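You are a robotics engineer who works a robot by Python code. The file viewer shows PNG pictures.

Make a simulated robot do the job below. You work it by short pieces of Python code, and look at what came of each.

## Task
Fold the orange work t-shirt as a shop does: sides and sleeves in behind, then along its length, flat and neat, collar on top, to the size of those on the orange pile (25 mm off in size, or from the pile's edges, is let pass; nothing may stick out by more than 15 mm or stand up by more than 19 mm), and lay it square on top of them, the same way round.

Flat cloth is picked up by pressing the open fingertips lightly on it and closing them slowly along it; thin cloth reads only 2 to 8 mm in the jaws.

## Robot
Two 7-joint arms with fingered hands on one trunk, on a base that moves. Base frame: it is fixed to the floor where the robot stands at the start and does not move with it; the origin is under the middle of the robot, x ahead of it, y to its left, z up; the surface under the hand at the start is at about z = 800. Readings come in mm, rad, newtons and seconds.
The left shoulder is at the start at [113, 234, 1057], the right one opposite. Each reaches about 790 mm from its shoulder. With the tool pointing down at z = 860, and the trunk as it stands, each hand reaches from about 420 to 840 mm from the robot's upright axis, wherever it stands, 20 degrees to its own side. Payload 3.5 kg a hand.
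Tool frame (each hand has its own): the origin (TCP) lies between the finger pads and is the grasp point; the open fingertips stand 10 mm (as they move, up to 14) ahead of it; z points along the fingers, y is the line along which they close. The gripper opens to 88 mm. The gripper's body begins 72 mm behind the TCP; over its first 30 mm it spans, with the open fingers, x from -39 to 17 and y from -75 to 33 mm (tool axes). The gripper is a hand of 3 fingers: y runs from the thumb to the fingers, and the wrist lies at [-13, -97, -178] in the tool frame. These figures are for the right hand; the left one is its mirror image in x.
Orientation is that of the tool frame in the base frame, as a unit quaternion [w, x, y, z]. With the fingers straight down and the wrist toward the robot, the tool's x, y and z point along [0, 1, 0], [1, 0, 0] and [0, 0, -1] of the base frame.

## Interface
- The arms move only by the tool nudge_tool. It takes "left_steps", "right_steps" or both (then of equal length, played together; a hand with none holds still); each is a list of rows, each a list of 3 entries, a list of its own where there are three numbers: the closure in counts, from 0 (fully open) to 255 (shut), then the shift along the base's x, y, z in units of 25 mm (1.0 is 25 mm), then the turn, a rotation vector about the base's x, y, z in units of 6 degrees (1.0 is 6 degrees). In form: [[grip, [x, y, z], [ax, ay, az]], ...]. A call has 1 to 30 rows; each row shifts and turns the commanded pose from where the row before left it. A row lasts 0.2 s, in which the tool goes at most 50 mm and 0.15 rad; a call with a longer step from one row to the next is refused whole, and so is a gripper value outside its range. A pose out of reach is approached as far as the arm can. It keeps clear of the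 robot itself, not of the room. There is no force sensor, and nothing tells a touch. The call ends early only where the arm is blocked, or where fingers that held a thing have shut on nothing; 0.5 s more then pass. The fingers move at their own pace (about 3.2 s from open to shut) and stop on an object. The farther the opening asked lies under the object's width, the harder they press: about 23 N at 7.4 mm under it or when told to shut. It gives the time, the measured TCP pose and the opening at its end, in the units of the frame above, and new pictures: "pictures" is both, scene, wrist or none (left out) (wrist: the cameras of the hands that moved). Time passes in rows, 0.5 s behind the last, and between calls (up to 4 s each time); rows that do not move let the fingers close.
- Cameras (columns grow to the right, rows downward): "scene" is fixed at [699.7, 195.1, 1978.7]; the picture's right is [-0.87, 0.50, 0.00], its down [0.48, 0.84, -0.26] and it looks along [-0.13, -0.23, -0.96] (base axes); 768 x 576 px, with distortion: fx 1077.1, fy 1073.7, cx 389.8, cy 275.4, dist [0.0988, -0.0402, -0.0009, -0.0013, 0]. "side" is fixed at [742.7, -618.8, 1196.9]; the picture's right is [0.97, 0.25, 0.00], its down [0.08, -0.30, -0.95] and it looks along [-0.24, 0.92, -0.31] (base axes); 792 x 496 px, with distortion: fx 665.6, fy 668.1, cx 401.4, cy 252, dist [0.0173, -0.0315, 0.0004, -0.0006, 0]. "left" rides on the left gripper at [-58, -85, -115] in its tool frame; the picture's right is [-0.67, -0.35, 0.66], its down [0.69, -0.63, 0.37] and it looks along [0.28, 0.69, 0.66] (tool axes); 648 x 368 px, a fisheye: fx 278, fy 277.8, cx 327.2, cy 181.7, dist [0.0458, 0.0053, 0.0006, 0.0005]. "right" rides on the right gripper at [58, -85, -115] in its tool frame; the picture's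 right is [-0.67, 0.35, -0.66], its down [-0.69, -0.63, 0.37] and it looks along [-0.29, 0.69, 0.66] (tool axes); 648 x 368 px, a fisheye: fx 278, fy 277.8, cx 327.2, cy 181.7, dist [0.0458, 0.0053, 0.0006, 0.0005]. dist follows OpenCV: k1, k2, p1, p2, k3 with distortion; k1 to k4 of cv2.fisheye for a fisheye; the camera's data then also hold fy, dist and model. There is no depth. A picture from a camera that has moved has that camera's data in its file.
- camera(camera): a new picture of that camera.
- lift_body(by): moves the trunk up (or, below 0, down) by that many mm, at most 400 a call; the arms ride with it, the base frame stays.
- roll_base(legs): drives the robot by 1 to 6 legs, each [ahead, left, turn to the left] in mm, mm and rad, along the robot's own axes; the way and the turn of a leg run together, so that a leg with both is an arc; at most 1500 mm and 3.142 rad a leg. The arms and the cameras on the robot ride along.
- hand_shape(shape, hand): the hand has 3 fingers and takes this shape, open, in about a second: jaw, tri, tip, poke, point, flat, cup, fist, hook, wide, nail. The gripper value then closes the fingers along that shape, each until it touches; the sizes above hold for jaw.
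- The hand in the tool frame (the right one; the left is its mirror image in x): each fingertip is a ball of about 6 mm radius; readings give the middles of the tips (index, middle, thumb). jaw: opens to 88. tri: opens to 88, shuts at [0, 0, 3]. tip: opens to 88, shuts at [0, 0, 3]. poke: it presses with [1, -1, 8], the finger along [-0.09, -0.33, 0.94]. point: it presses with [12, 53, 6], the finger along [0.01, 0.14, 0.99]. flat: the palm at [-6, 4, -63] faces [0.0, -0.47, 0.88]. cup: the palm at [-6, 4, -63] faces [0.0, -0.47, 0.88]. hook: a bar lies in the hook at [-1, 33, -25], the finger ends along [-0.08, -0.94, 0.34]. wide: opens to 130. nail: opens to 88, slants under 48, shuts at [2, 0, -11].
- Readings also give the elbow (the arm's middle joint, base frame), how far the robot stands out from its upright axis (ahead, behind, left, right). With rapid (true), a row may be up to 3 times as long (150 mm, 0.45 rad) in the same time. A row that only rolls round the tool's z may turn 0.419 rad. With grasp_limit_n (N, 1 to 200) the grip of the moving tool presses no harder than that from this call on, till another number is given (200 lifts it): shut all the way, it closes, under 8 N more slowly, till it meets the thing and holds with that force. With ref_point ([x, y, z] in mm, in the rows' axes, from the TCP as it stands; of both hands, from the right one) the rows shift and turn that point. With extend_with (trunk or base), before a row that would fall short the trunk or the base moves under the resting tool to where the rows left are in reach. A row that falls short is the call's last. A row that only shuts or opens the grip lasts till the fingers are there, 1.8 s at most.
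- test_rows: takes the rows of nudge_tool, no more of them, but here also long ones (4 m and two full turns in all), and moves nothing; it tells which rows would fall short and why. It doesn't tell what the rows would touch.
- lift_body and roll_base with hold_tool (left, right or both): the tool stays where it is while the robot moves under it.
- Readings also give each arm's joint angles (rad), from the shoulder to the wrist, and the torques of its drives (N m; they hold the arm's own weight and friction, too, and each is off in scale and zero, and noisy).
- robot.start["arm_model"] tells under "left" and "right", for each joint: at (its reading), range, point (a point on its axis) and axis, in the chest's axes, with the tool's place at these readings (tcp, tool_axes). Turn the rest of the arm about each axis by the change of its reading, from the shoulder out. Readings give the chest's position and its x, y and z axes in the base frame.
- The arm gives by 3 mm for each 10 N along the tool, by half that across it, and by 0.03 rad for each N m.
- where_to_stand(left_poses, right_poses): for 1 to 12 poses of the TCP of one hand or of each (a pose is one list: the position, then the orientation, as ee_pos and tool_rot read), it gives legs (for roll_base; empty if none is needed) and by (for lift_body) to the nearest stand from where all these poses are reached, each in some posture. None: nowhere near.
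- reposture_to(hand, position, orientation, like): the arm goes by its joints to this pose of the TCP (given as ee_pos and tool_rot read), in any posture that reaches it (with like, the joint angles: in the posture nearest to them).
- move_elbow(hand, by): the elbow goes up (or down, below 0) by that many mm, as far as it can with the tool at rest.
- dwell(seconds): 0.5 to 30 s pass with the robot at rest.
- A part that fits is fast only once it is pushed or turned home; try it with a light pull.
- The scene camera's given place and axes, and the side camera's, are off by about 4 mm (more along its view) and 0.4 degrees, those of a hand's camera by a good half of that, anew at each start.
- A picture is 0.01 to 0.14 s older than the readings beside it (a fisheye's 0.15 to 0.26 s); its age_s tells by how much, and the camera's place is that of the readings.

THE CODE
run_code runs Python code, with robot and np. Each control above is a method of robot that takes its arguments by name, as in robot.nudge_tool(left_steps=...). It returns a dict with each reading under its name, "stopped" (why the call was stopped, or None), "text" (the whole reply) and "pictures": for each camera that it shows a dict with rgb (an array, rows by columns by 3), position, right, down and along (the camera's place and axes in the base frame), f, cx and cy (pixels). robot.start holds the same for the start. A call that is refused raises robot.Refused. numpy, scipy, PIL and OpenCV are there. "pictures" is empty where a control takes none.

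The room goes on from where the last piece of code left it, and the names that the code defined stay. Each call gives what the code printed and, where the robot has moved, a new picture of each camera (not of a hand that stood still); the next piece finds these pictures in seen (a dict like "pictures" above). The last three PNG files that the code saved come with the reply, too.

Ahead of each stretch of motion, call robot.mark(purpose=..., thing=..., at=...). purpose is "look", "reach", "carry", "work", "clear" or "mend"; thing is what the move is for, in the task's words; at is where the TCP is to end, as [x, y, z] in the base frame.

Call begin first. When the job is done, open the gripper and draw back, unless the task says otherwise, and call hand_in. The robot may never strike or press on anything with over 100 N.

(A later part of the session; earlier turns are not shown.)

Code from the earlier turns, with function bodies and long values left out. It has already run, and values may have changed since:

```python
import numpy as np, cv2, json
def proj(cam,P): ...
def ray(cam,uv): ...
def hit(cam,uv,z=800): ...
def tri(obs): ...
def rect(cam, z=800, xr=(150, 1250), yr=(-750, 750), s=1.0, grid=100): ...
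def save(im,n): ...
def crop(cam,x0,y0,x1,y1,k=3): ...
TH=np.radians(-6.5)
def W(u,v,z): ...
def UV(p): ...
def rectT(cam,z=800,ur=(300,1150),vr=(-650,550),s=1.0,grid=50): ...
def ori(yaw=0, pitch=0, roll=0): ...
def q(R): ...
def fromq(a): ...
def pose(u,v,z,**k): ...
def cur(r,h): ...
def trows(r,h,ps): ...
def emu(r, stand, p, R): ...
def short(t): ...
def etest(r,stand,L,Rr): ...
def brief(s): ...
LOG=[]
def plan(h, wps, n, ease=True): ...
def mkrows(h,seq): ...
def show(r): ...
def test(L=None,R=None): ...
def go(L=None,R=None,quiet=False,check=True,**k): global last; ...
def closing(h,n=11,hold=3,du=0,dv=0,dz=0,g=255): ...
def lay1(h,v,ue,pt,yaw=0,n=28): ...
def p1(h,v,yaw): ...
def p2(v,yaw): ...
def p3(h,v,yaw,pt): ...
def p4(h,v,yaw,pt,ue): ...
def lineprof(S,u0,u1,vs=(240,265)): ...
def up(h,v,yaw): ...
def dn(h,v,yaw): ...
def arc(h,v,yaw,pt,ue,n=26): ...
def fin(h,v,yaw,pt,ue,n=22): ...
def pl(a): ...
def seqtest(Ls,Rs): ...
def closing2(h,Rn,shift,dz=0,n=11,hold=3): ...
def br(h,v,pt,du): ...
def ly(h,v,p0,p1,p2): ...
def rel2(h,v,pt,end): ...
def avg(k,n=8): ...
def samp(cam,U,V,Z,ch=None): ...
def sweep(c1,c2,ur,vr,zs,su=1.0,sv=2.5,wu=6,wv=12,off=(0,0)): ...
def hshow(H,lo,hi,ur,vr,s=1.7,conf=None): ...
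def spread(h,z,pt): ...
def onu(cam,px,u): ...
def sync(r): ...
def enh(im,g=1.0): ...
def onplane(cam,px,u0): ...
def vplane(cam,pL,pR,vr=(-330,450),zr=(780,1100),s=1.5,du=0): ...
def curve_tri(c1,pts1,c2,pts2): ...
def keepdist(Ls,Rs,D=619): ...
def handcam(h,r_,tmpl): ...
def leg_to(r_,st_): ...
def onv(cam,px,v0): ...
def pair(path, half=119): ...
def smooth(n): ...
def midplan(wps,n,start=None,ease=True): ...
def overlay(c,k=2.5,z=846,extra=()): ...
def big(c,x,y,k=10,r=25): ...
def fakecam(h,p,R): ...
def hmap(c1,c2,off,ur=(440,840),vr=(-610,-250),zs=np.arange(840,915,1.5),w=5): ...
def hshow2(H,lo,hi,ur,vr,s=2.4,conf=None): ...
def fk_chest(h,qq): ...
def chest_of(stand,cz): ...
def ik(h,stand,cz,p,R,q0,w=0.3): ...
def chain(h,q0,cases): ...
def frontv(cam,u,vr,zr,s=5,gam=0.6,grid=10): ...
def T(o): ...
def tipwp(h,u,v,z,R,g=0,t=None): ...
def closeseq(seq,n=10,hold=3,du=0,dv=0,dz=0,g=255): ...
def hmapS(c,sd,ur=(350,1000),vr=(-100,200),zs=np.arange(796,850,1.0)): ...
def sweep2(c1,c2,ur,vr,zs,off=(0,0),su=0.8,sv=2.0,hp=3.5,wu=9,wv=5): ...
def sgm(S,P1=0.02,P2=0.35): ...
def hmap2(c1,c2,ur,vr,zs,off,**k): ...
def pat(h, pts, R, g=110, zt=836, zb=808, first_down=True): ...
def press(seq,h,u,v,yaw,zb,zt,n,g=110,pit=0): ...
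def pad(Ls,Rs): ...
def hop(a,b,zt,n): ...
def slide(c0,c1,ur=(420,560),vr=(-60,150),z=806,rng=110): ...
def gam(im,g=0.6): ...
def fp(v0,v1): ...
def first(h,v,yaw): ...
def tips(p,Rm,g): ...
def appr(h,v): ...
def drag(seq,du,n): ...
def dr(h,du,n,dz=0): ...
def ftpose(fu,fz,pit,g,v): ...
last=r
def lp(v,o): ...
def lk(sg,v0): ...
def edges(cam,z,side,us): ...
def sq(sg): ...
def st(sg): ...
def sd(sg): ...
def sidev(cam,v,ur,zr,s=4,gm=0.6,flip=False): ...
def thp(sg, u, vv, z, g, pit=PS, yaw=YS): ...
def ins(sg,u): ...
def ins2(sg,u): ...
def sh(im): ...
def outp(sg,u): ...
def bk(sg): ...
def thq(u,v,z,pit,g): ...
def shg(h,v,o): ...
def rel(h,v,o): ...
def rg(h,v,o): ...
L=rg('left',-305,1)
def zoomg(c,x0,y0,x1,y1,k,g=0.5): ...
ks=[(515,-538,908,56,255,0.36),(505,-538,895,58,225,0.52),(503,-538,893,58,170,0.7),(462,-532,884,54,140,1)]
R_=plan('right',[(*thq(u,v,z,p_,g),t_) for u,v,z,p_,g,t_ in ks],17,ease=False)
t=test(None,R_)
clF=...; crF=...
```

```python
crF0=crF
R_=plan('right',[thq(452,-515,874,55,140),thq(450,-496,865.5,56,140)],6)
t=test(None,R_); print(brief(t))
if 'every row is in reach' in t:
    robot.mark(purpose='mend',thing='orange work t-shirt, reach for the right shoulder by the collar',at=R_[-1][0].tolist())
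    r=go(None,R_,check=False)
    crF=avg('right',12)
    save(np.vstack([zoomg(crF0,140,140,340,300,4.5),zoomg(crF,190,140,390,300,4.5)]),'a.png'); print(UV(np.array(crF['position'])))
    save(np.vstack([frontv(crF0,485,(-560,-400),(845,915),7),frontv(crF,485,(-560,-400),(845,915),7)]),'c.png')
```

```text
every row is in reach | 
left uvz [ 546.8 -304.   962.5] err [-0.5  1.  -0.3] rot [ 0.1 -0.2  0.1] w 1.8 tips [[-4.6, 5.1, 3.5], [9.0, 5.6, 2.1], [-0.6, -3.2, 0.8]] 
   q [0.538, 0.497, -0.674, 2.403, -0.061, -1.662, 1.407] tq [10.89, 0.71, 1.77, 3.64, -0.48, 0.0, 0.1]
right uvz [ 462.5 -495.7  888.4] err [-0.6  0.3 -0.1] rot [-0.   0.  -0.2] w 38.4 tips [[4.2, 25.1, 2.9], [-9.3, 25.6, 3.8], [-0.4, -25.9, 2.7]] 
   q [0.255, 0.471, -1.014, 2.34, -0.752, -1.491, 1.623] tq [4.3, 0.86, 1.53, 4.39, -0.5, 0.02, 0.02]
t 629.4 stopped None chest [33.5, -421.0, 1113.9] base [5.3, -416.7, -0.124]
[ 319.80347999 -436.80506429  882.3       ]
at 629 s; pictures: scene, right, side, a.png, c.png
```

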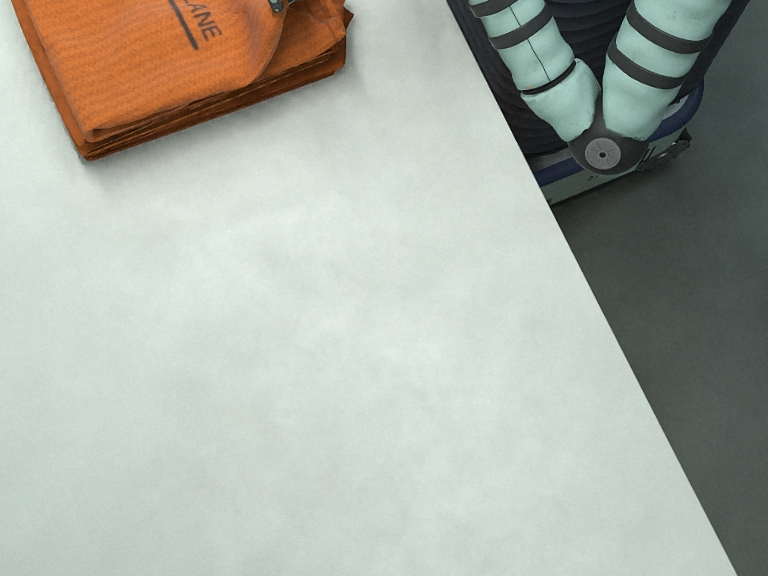

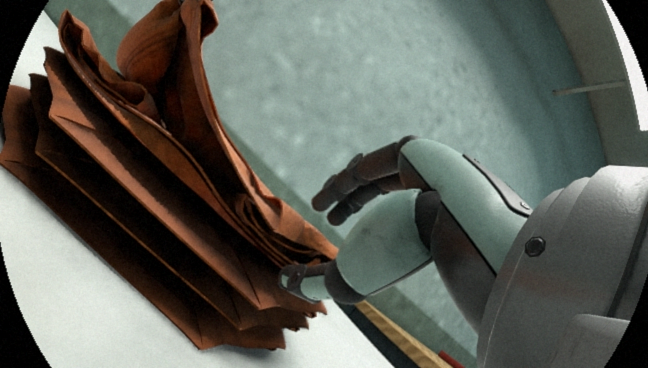

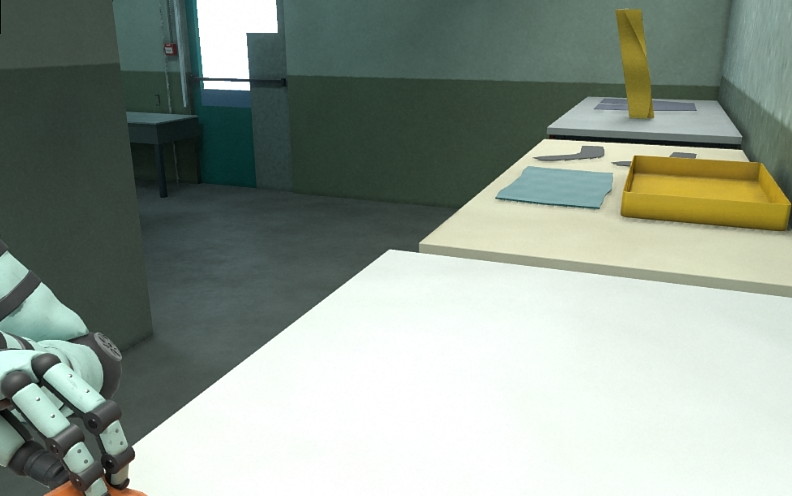

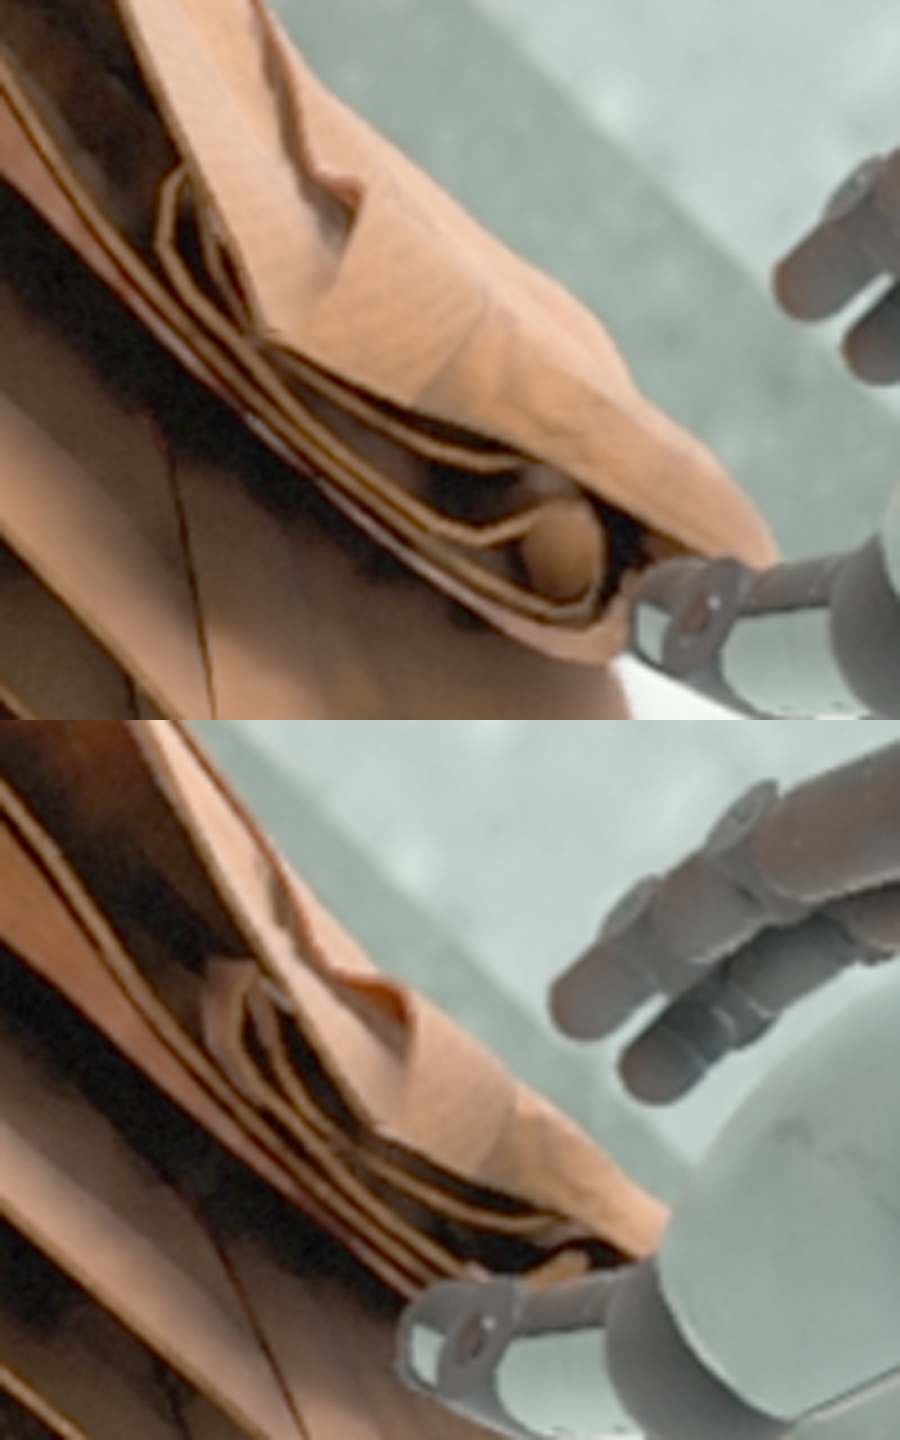

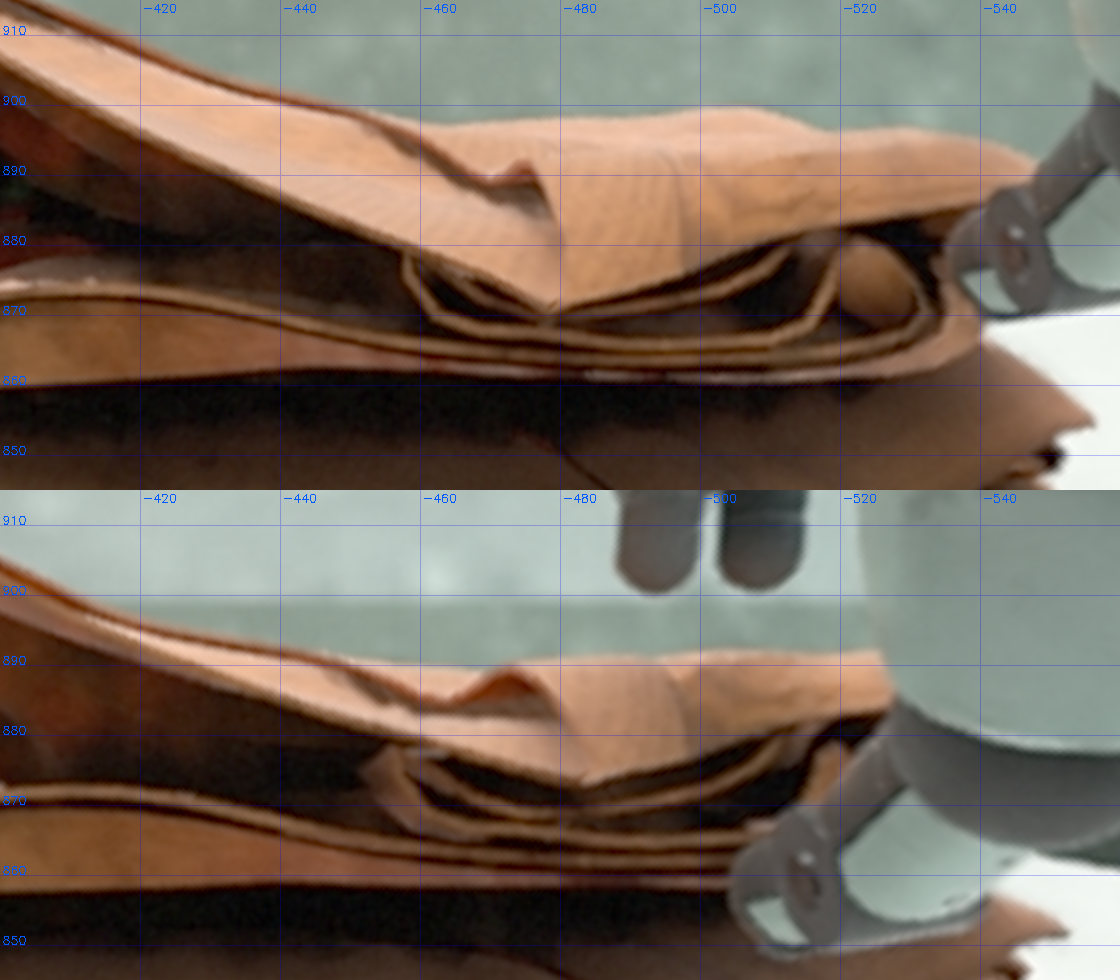

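```python
def px(cam,u,x,y,y0): return proj(cam,W(u,-400-x/7,915-(y-y0)/7))
for nm,a,b in [('tip',(552,313),(583,785)),('collar seam',(686,272),(686,765)),('hem flap inner',(404,260),(402,765)),('hem bend',(845,240),(835,748))]:
    print(nm,end=' '); T([(crF0,px(crF0,485,*a,0)),(crF,px(crF,485,*b,490))])
```

```text
tip [ 467.9 -478.3  874. ] [[-0.1, 0.5], [0.1, -0.4]]
collar seam [ 486.  -498.3  875.8] [[-0.0, 0.3], [0.0, -0.3]]
hem flap inner [ 490.1 -457.6  876.2] [[-0.3, 1.5], [0.3, -1.3]]
hem bend [ 496.8 -524.8  878.3] [[-0.1, 0.9], [0.0, -0.8]]
at 629 s; pictures: none, as the robot has not moved
```

```python
ks=[(460,-482,864.5,55,140,0.16),(477,-480,864.5,52,140,0.34),(477.5,-480,878,44,160,0.54),(479,-480,890,37,200,0.76),(482,-480,894,35,255,1)]
R_=plan('right',[(*thq(u,v,z,p_,g),t_) for u,v,z,p_,g,t_ in ks],18,ease=False); R_+=[R_[-1]]*3
t=test(None,R_); print(brief(t))
if 'every row is in reach' in t:
    robot.mark(purpose='mend',thing='orange work t-shirt, grip the right collar tip',at=R_[-1][0].tolist())
    r=go(None,R_,check=False)
    crF=avg('right',12); save(zoomg(crF,150,120,400,330,4.5),'a.png')
```

```text
every row is in reach | 
left uvz [ 546.8 -303.8  962.4] err [-0.5  1.2 -0.4] rot [ 0.1 -0.2 -0. ] w 1.8 tips [[-4.6, 5.1, 3.5], [9.0, 5.6, 2.1], [-0.6, -3.2, 0.8]] 
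   q [0.538, 0.497, -0.674, 2.403, -0.061, -1.662, 1.407] tq [10.96, 0.31, 2.14, 3.75, -0.48, 0.04, 0.05]
right uvz [ 488.  -478.8  900.6] err [ 0.1  1.2 -0. ] rot [-0.3 -0.2  0.3] w 4.6 tips [[5.2, 6.5, 2.1], [-9.7, 5.9, 1.5], [0.1, -4.0, 1.7]] 
   q [0.344, 0.202, -0.766, 2.393, -0.131, -1.759, 1.243] tq [5.6, -1.07, 0.91, 3.28, -0.5, 0.1, 0.03]
t 634.1 stopped None chest [33.7, -420.8, 1113.8] base [5.3, -416.7, -0.124]
at 634 s; pictures: scene, right, side, a.png
```

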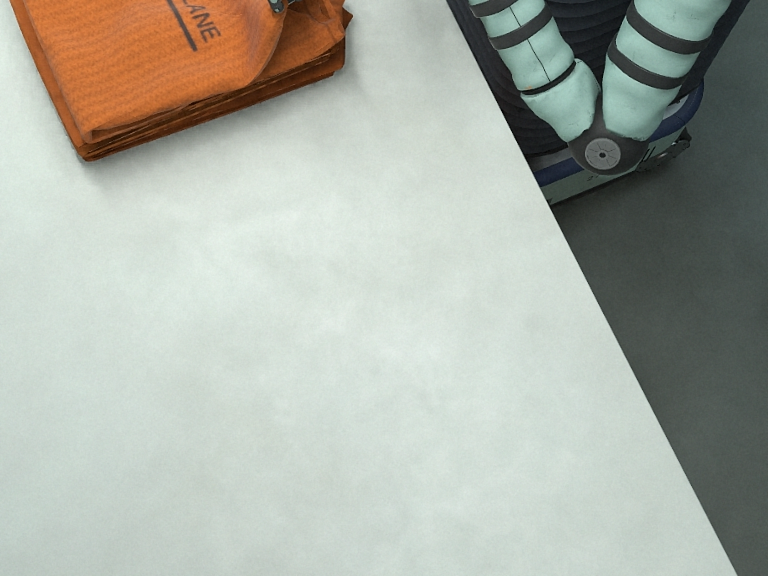

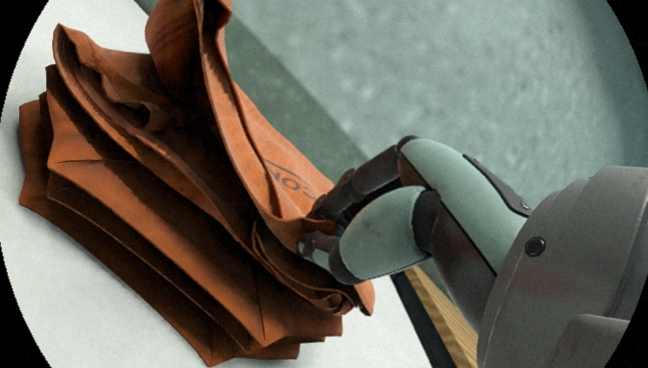

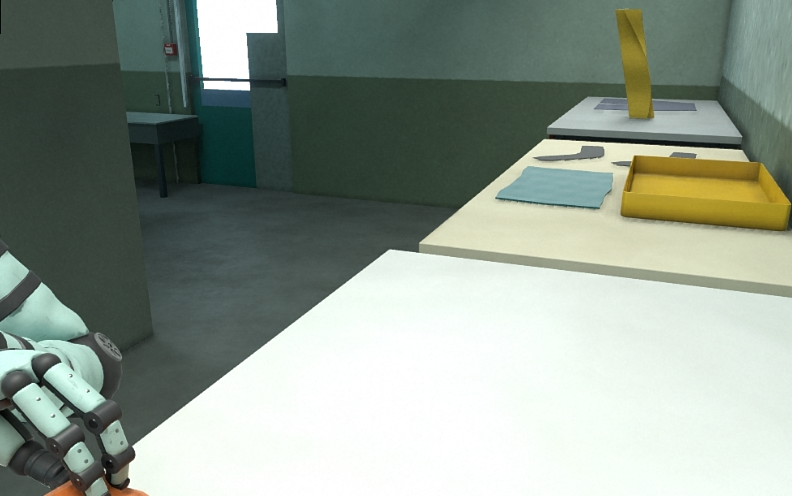

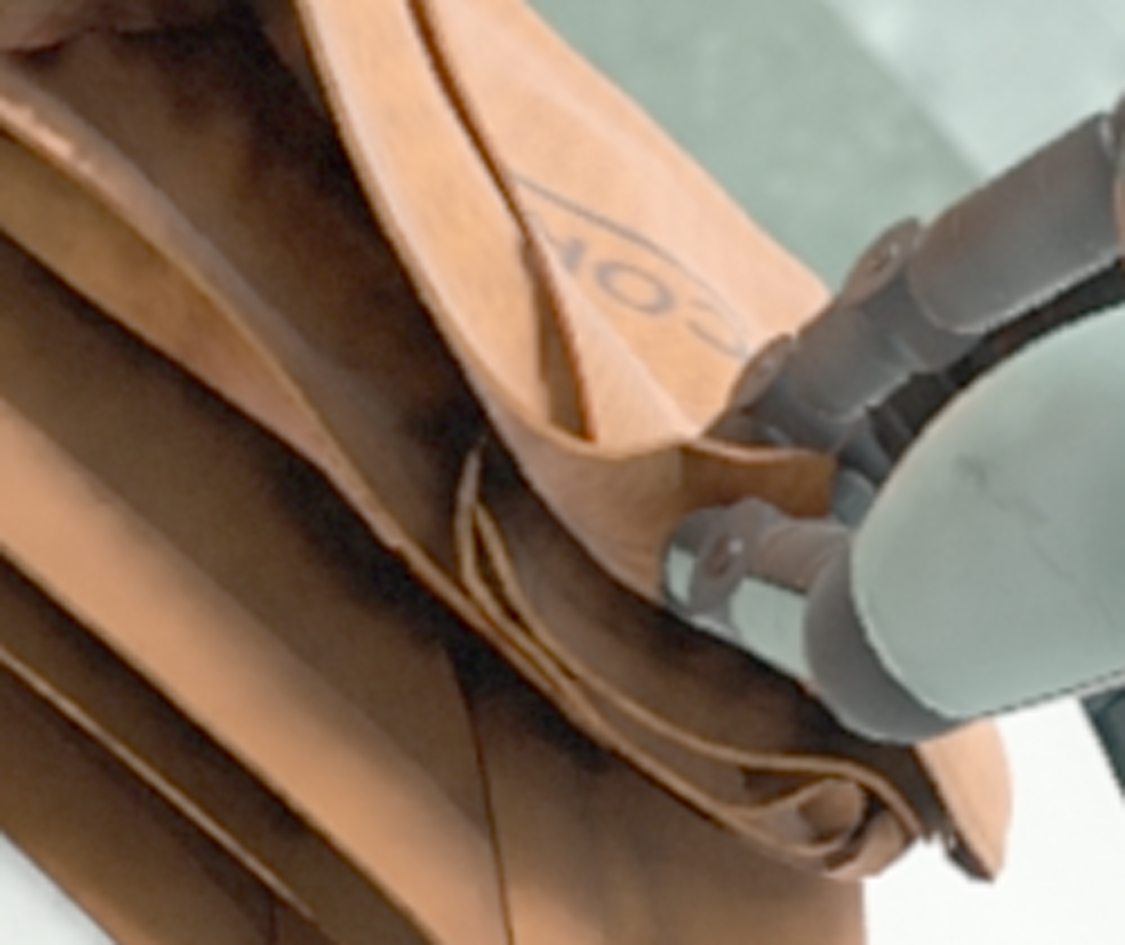

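```python
robot.mark(purpose='mend',thing='orange work t-shirt, lift it off the pile by the shoulders',at=W(700,-305,1140).tolist())
L=plan('left',[(565,-305,990,ori(0,42),255,0.28),(630,-305,1065,ori(0,30),255,0.62),(700,-305,1140,ori(0,18),255,1)],17)
R_=plan('right',[(545,-493,1000,ori(0,34),255,0.28),(620,-496,1088,ori(0,27),255,0.62),(697,-496,1170,ori(0,18),255,1)],17)
r=go(L,R_)
```

```text
left uvz [ 700.3 -303.6 1139.7] err [ 0.3  1.4 -0.3] rot [ 0.1 -0.3 -0.2] w 2.1 tips [[-4.6, 5.1, 3.5], [9.0, 5.6, 2.1], [-0.6, -3.2, 0.8]] 
   q [1.396, 0.229, -0.044, 1.597, 0.901, -2.297, 1.187] tq [20.97, 1.74, 1.2, 3.12, -0.17, 0.15, 0.1]
right uvz [ 696.  -495.1 1170.2] err [-1.   0.9  0.2] rot [-0.1 -0.3 -0.1] w 2.8 tips [[3.6, 6.5, 3.2], [-9.0, 4.8, 2.1], [0.1, -4.0, 1.7]] 
   q [1.513, 0.236, -0.122, 1.51, 0.972, -2.337, 1.304] tq [15.95, 2.88, 2.34, 1.76, -0.34, 0.07, 0.03]
t 638.6 stopped None chest [36.0, -421.2, 1114.1] base [5.3, -416.7, -0.124]
at 639 s; pictures: scene, right, left, side
```

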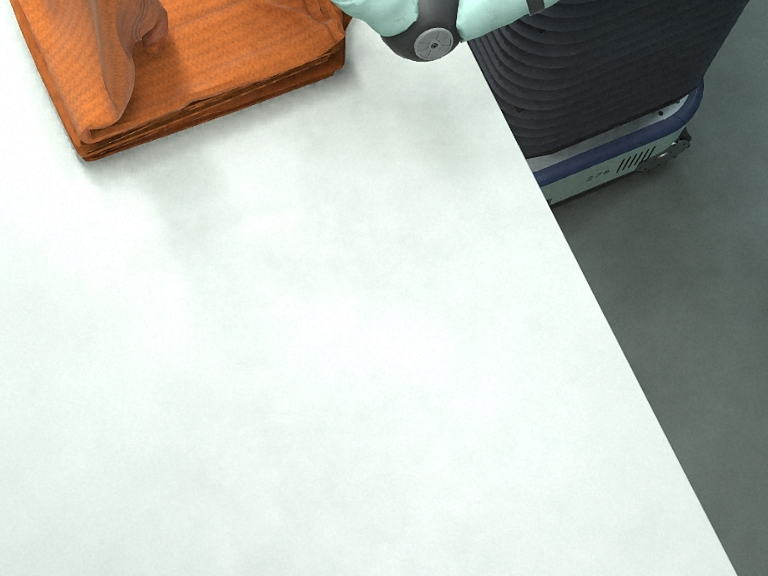

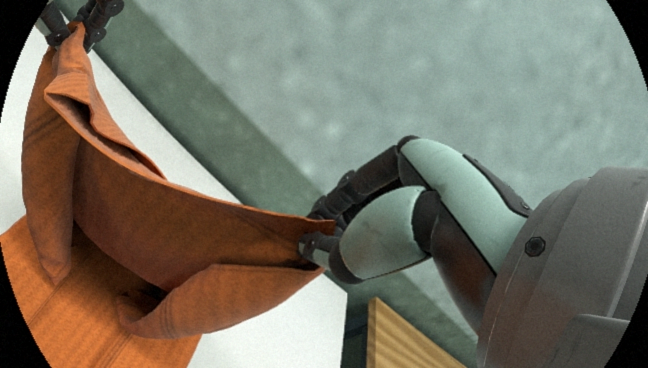

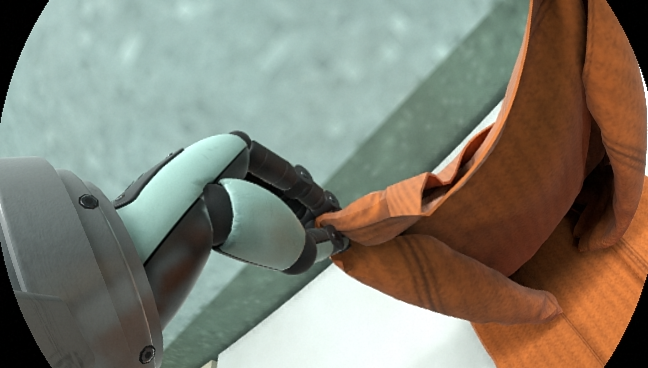

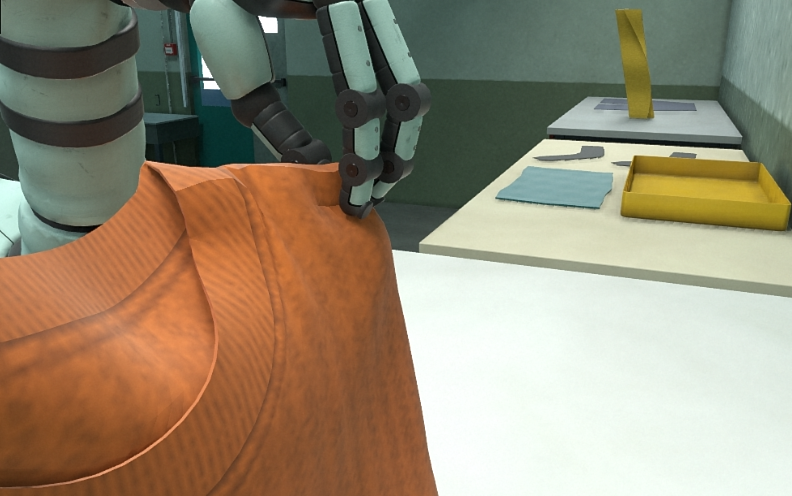

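```python
robot.mark(purpose='mend',thing='orange work t-shirt, lift it off the pile by the shoulders',at=W(680,-305,1520).tolist())
L=plan('left',[(680,-305,1265,ori(0,14),255)],9); R_=plan('right',[(680,-496,1295,ori(0,14),255)],9)
t=test(L,R_); print(brief(t), last['trunk travel left (down, up)'])
if 'every row is in reach' in t:
    r=go(L,R_,check=False,quiet=True)
    r=robot.lift_body(by=245); last=r; LOG.append(r); sync(r); show(r); print(r['trunk travel left (down, up)'])
```

```text
every row is in reach |  [-193.0, 262.0]
left uvz [ 679.9 -304.1 1507.6] err [0. 0. 0.] rot [0. 0. 0.] w 2.1 tips [[-4.6, 5.1, 3.5], [9.0, 5.6, 2.1], [-0.6, -3.2, 0.8]] 
   q [1.681, 0.091, 0.312, 1.014, 0.581, -2.175, 0.88] tq [22.67, 2.93, 0.09, 3.31, 0.12, 0.18, 0.12]
right uvz [ 680.8 -495.3 1538.8] err [0. 0. 0.] rot [0. 0. 0.] w 3.0 tips [[3.6, 6.5, 3.2], [-7.7, 4.7, 1.7], [0.1, -4.0, 1.7]] 
   q [1.82, 0.145, 0.171, 0.792, 0.656, -2.07, 0.941] tq [16.9, 5.72, 0.53, 3.03, -0.16, 0.17, 0.05]
t 645.5 stopped None chest [-17.9, -415.1, 1363.1] base [5.3, -416.7, -0.124]
[-438.0, 17.0]
at 646 s; pictures: scene, right, left, side
```

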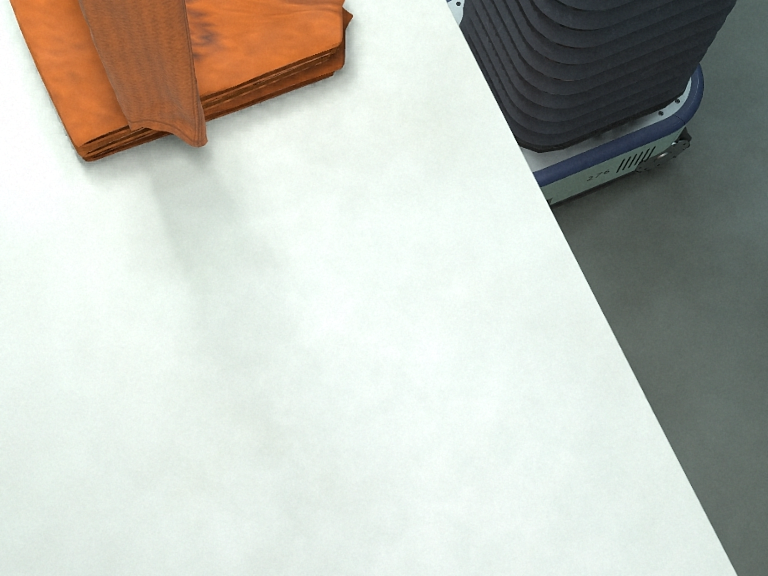

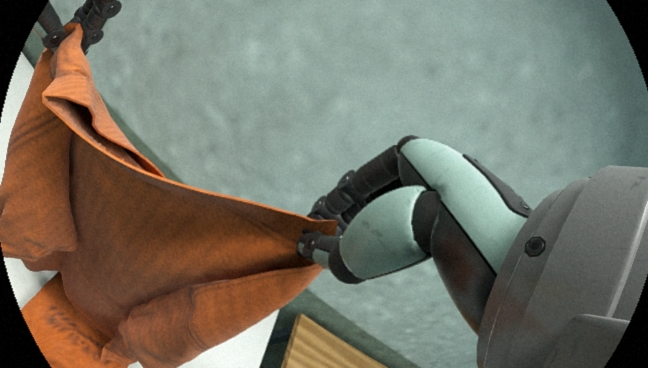

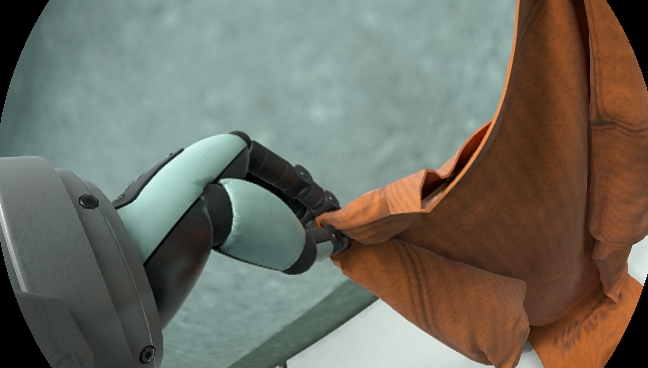

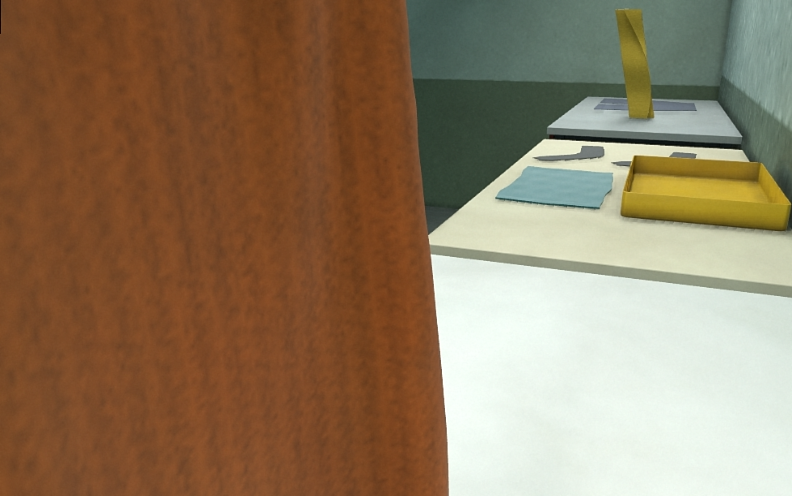

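```python
robot.mark(purpose='mend',thing='orange work t-shirt, carry it to the free table',at=W(310,165,1520).tolist())
L=plan('left',[(672,-304,1528,ori(0,14),255)],3); R_=plan('right',[(672,-495,1558,ori(0,14),255)],3)
r=go(L,R_,quiet=True)
leg=leg_to(last,(-315,55,0)); print(leg)
r=robot.roll_base(legs=[leg]); last=r; LOG.append(r); sync(r); show(r)
print(UV(np.array([*r['robot x, y, heading'][:2],0])),np.degrees(r['robot x, y, heading'][2]-TH))
```

```text
[-369.90606541989405, 466.47817249397485, 0.010553598620368573]
left uvz [ 300.6  172.  1529.9] err [0. 0. 0.] rot [0. 0. 0.] w 2.1 tips [[-4.6, 5.1, 3.5], [9.0, 5.6, 2.1], [-0.6, -3.2, 0.8]] 
   q [1.731, 0.096, 0.332, 0.995, 0.581, -2.208, 0.901] tq [22.55, 2.94, -0.34, 3.33, -0.08, 0.24, 0.04]
right uvz [ 303.5  -18.9 1559.8] err [0. 0. 0.] rot [0. 0. 0.] w 3.0 tips [[3.6, 6.5, 3.2], [-7.7, 4.7, 1.7], [0.1, -4.0, 1.7]] 
   q [1.885, 0.157, 0.19, 0.735, 0.667, -2.091, 0.949] tq [16.47, 6.04, 0.15, 2.93, -0.31, 0.31, 0.02]
t 651.2 stopped None chest [-331.7, 90.3, 1362.9] base [-304.5, 83.7, -0.102]
[-312.01773905   48.69158573    0.        ] 0.6558304896656039
at 651 s; pictures: scene, right, left, side
```

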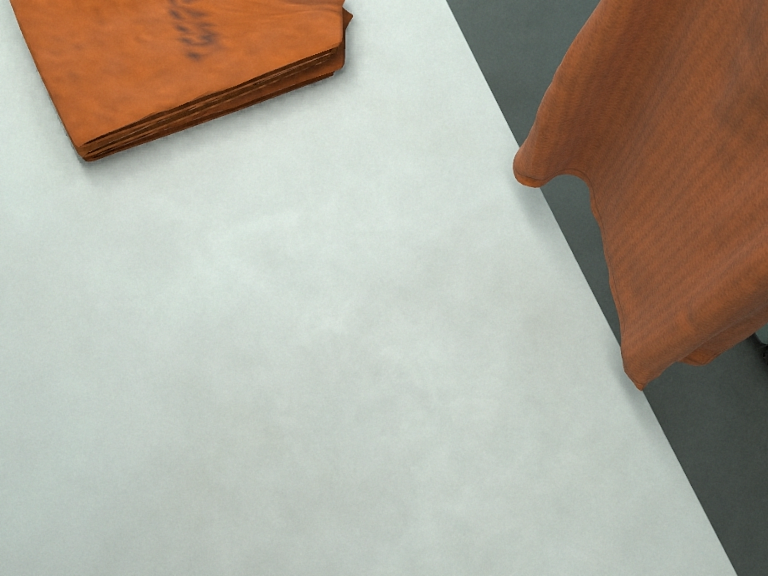

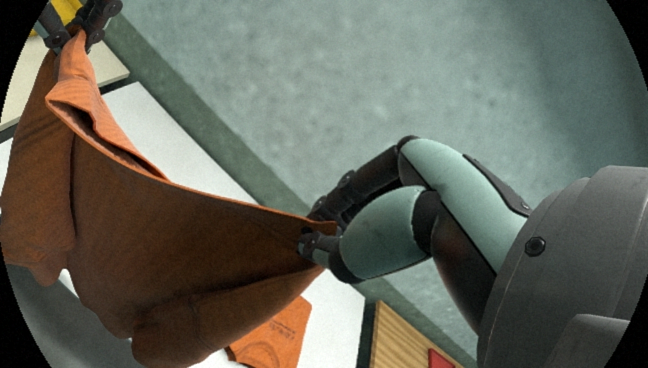

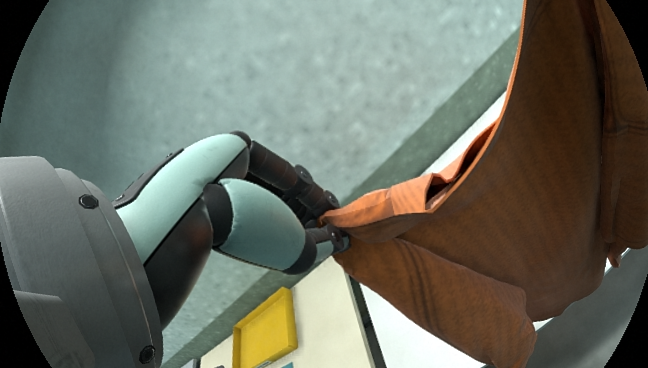

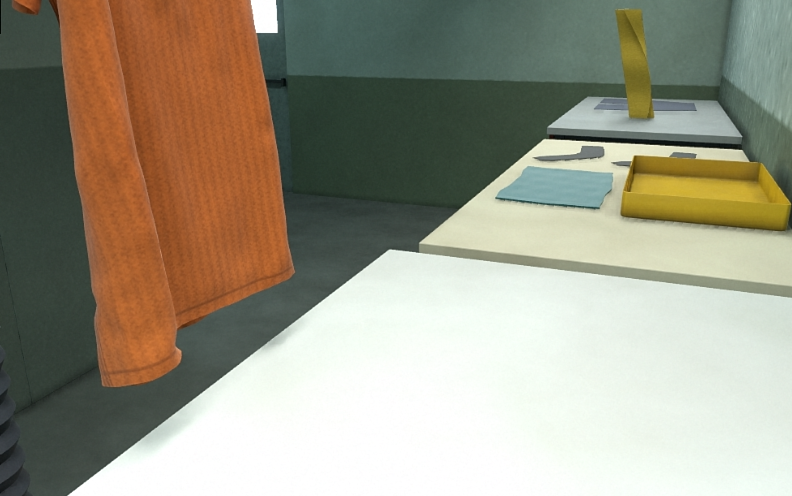

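```python
robot.mark(purpose='mend',thing='orange work t-shirt, spread it face down on the table',at=W(245,172,1030).tolist())
L=plan('left',[(262,172,1505,ori(0,13),255),(247,172,1450,ori(0,12),255),(245,172,1400,ori(0,12),255)],12)
R_=plan('right',[(262,-19,1535,ori(0,13),255),(247,-19,1480,ori(0,12),255),(245,-19,1430,ori(0,12),255)],12)
t=test(L,R_); print(brief(t))
if 'every row is in reach' in t:
    r=go(L,R_,check=False,quiet=True)
    r=robot.lift_body(by=-357); last=r; LOG.append(r); sync(r); show(r); print(r['trunk travel left (down, up)'])
```

```text
every row is in reach | 
left uvz [ 244.7  170.7 1215.3] err [0. 0. 0.] rot [0. 0. 0.] w 2.1 tips [[-4.6, 5.1, 3.5], [9.0, 5.6, 2.1], [-0.6, -3.2, 0.8]] 
   q [1.391, -0.134, 0.281, 1.759, 0.909, -2.843, 1.237] tq [18.81, 1.41, -0.67, 1.89, 0.14, 0.11, 0.05]
right uvz [ 243.9  -20.3 1244.5] err [0. 0. 0.] rot [0. 0. 0.] w 3.0 tips [[3.6, 6.5, 3.2], [-7.7, 5.0, 2.8], [0.1, -4.0, 1.7]] 
   q [1.499, -0.168, 0.258, 1.66, 0.892, -2.882, 1.351] tq [14.25, 3.22, -0.75, 1.01, -0.1, 0.07, 0.01]
t 657.5 stopped None chest [-298.8, 85.6, 1174.8] base [-304.4, 83.7, -0.102]
[-251.0, 203.0]
at 658 s; pictures: scene, right, left, side
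```

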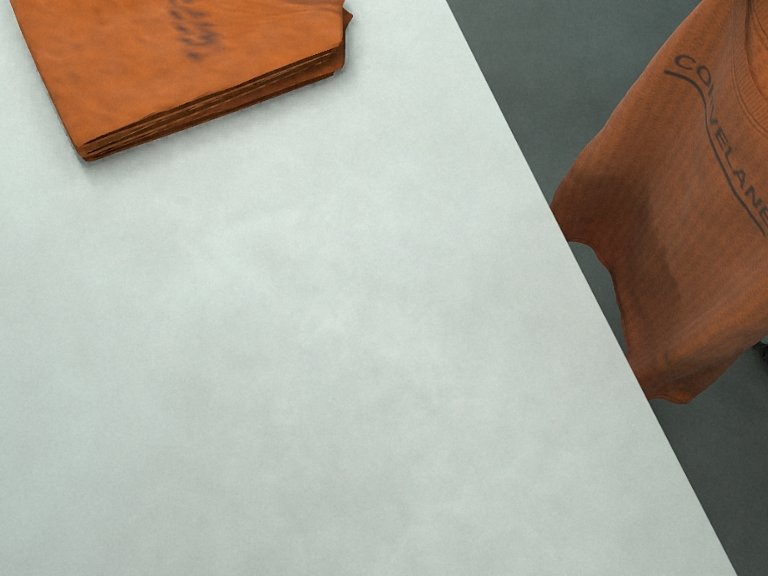

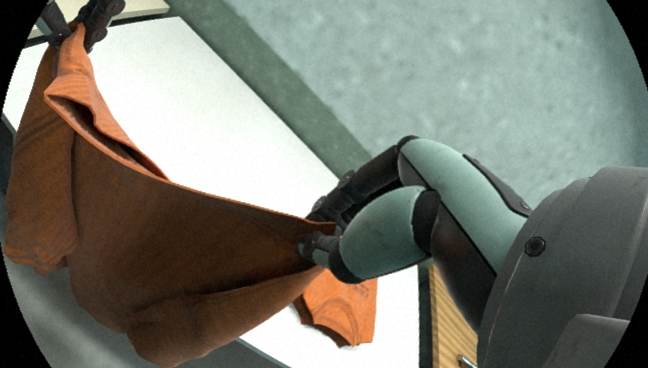

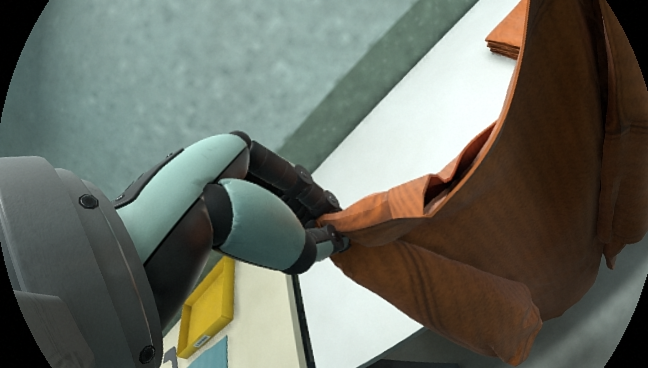

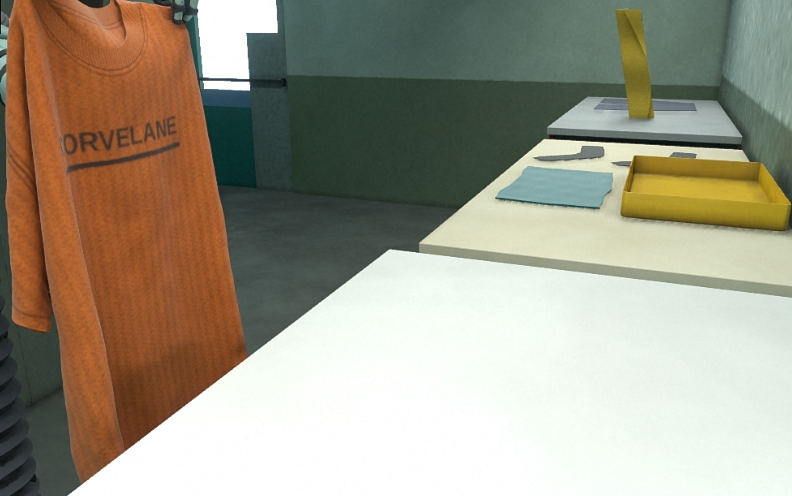

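```python
robot.mark(purpose='mend',thing='orange work t-shirt, spread it face down on the table',at=W(440,172,945).tolist())
L=plan('left',[(300,172,1140,ori(0,14),255),(440,172,1115,ori(0,16),255)],14)
R_=plan('right',[(302,-19,1169,ori(0,14),255),(455,-19,1139,ori(0,18),255)],14)
t=test(L,R_); print(brief(t))
if 'every row is in reach' in t:
    r=go(L,R_,check=False,quiet=True)
    r=robot.lift_body(by=-160); last=r; LOG.append(r); sync(r); show(r); print(r['trunk travel left (down, up)'])
```

```text
every row is in reach | 
left uvz [438.7 172.2 956.2] err [0. 0. 0.] rot [0. 0. 0.] w 2.1 tips [[-4.6, 5.1, 3.5], [9.0, 5.6, 2.1], [-0.6, -3.2, 0.8]] 
   q [1.531, 0.143, 0.12, 1.34, 0.532, -1.913, 0.815] tq [22.0, 1.95, 0.08, 4.03, -0.11, 0.28, 0.01]
right uvz [453.  -19.1 981.5] err [0. 0. 0.] rot [0. 0. 0.] w 3.0 tips [[3.6, 6.5, 3.2], [-7.7, 5.0, 2.8], [0.1, -4.0, 1.7]] 
   q [1.63, 0.131, 0.059, 1.218, 0.469, -1.843, 0.878] tq [16.56, 4.24, 0.37, 2.98, -0.35, 0.35, -0.02]
t 664.6 stopped None chest [-229.1, 78.5, 998.0] base [-304.5, 83.7, -0.102]
[-91.0, 363.0]
at 665 s; pictures: scene, right, left, side
```

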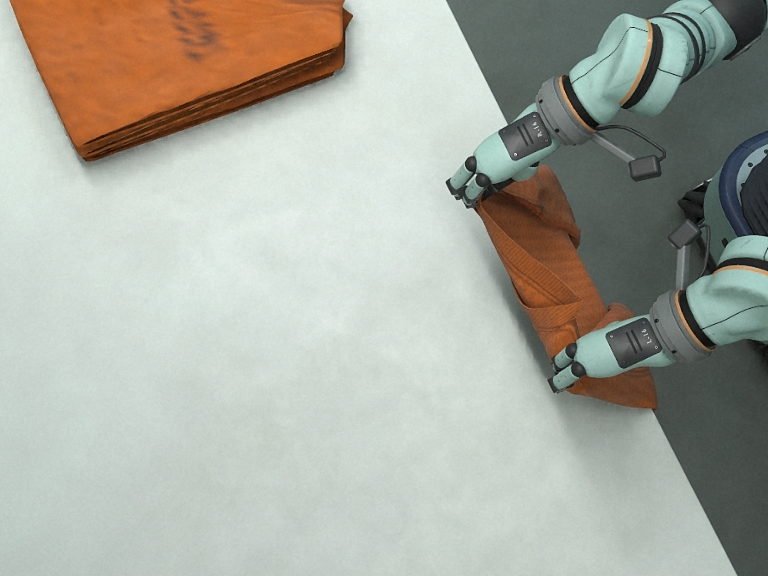

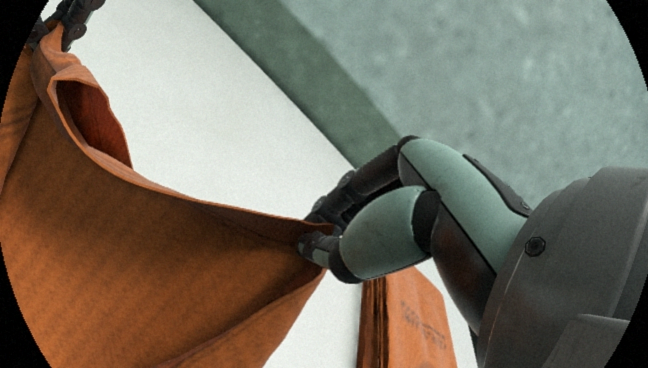

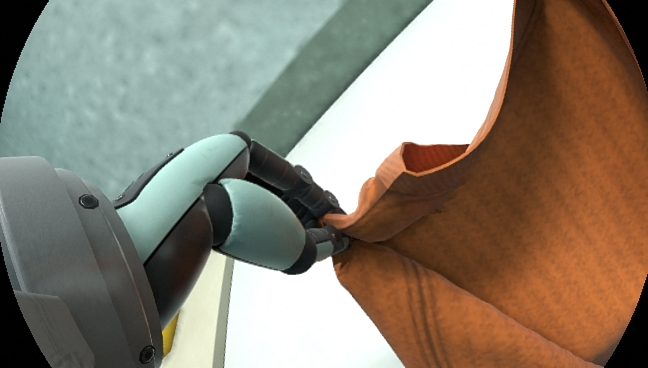

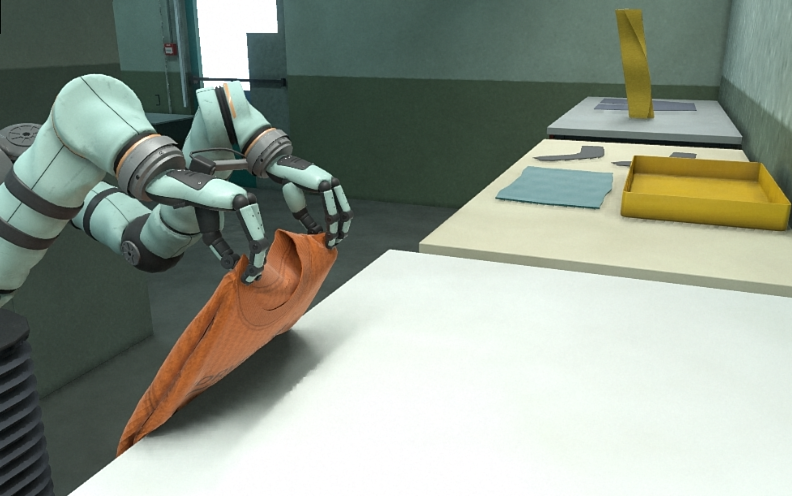

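```python
robot.mark(purpose='mend',thing='orange work t-shirt, spread it face down on the table',at=W(650,170,956).tolist())
leg=leg_to(last,(-100,52,0.2)); print(leg)
r=robot.roll_base(legs=[leg]); last=r; LOG.append(r); sync(r); show(r)
print(UV(np.array([*r['robot x, y, heading'][:2],0])),np.degrees(r['robot x, y, heading'][2]-TH))
```

```text
[212.03709396541845, 1.7248804399600133, -0.007955742875642768]
left uvz [651.6 173.9 954. ] err [0. 0. 0.] rot [0. 0. 0.] w 2.1 tips [[-4.6, 5.1, 3.5], [9.0, 5.6, 2.1], [-0.6, -3.2, 0.8]] 
   q [1.529, 0.143, 0.119, 1.339, 0.532, -1.909, 0.817] tq [21.88, 1.55, 0.1, 3.8, -0.09, 0.35, 0.07]
right uvz [665.2 -17.8 978.5] err [0. 0. 0.] rot [0. 0. 0.] w 3.0 tips [[3.6, 6.5, 3.2], [-7.7, 5.0, 2.8], [0.1, -4.0, 1.7]] 
   q [1.627, 0.133, 0.058, 1.218, 0.469, -1.841, 0.876] tq [16.57, 3.34, 0.6, 3.22, -0.27, 0.41, -0.01]
t 667.5 stopped None chest [-17.8, 58.4, 997.8] base [-94.5, 65.2, -0.1]
[-101.2733899    54.08318129    0.        ] 0.7704220486917678
at 668 s; pictures: scene, right, left, side
```

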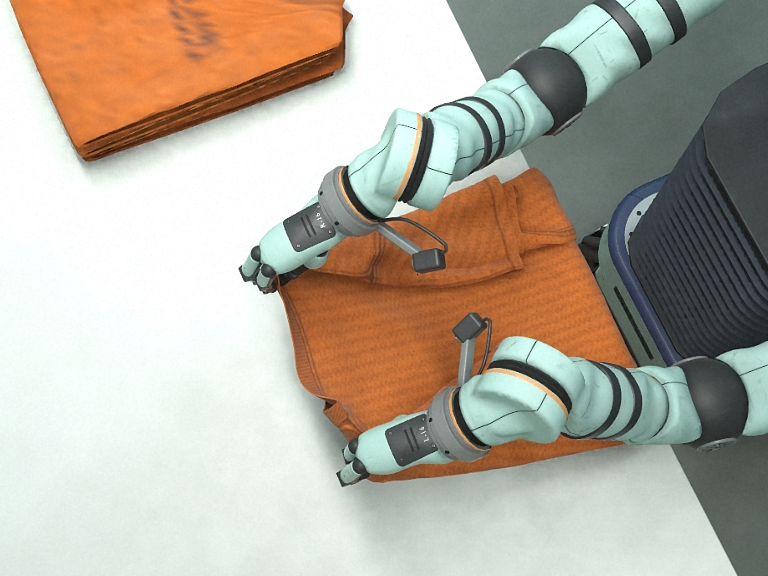

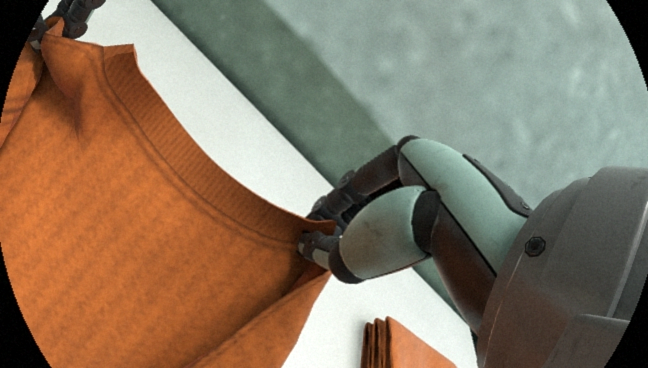

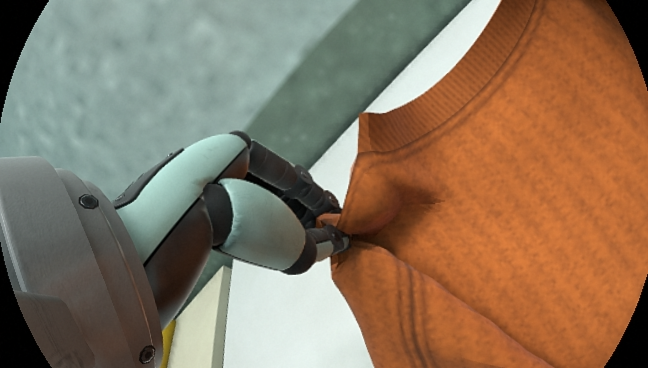

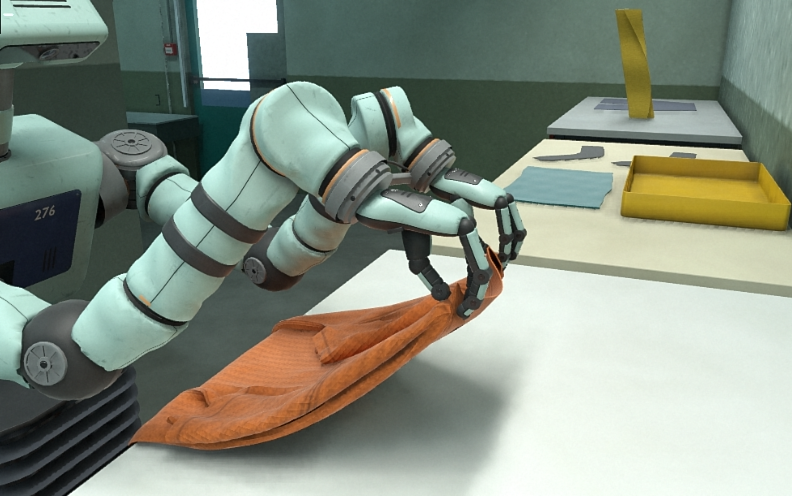

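```python
robot.mark(purpose='mend',thing='orange work t-shirt, spread it face down on the table',at=W(838,158,954).tolist())
leg=leg_to(last,(86,48,0)); print(leg)
r=robot.roll_base(legs=[leg]); last=r; LOG.append(r); sync(r); show(r)
print(UV(np.array([*r['robot x, y, heading'][:2],0])),np.degrees(r['robot x, y, heading'][2]-TH))
```

```text
[187.22966976711027, -7.3421662167645465, -0.01344640137963142]
left uvz [836.2 158.8 954.3] err [0. 0. 0.] rot [0. 0. 0.] w 2.1 tips [[-4.6, 5.1, 3.5], [9.0, 5.6, 2.1], [-0.6, -3.2, 0.8]] 
   q [1.529, 0.143, 0.119, 1.34, 0.532, -1.911, 0.817] tq [21.76, 1.61, -0.03, 3.64, -0.06, 0.3, 0.03]
right uvz [848.  -33.2 978.5] err [0. 0. 0.] rot [0. 0. 0.] w 3.0 tips [[3.6, 6.5, 3.2], [-7.7, 5.0, 2.8], [0.1, -4.0, 1.7]] 
   q [1.627, 0.133, 0.058, 1.218, 0.469, -1.841, 0.876] tq [16.59, 2.96, 0.56, 2.86, -0.29, 0.33, -0.01]
t 670.3 stopped None chest [163.8, 29.6, 997.8] base [87.0, 39.9, -0.117]
[81.92394321 49.49219664  0.        ] -0.20360620303063176
at 670 s; pictures: scene, right, left, side
```

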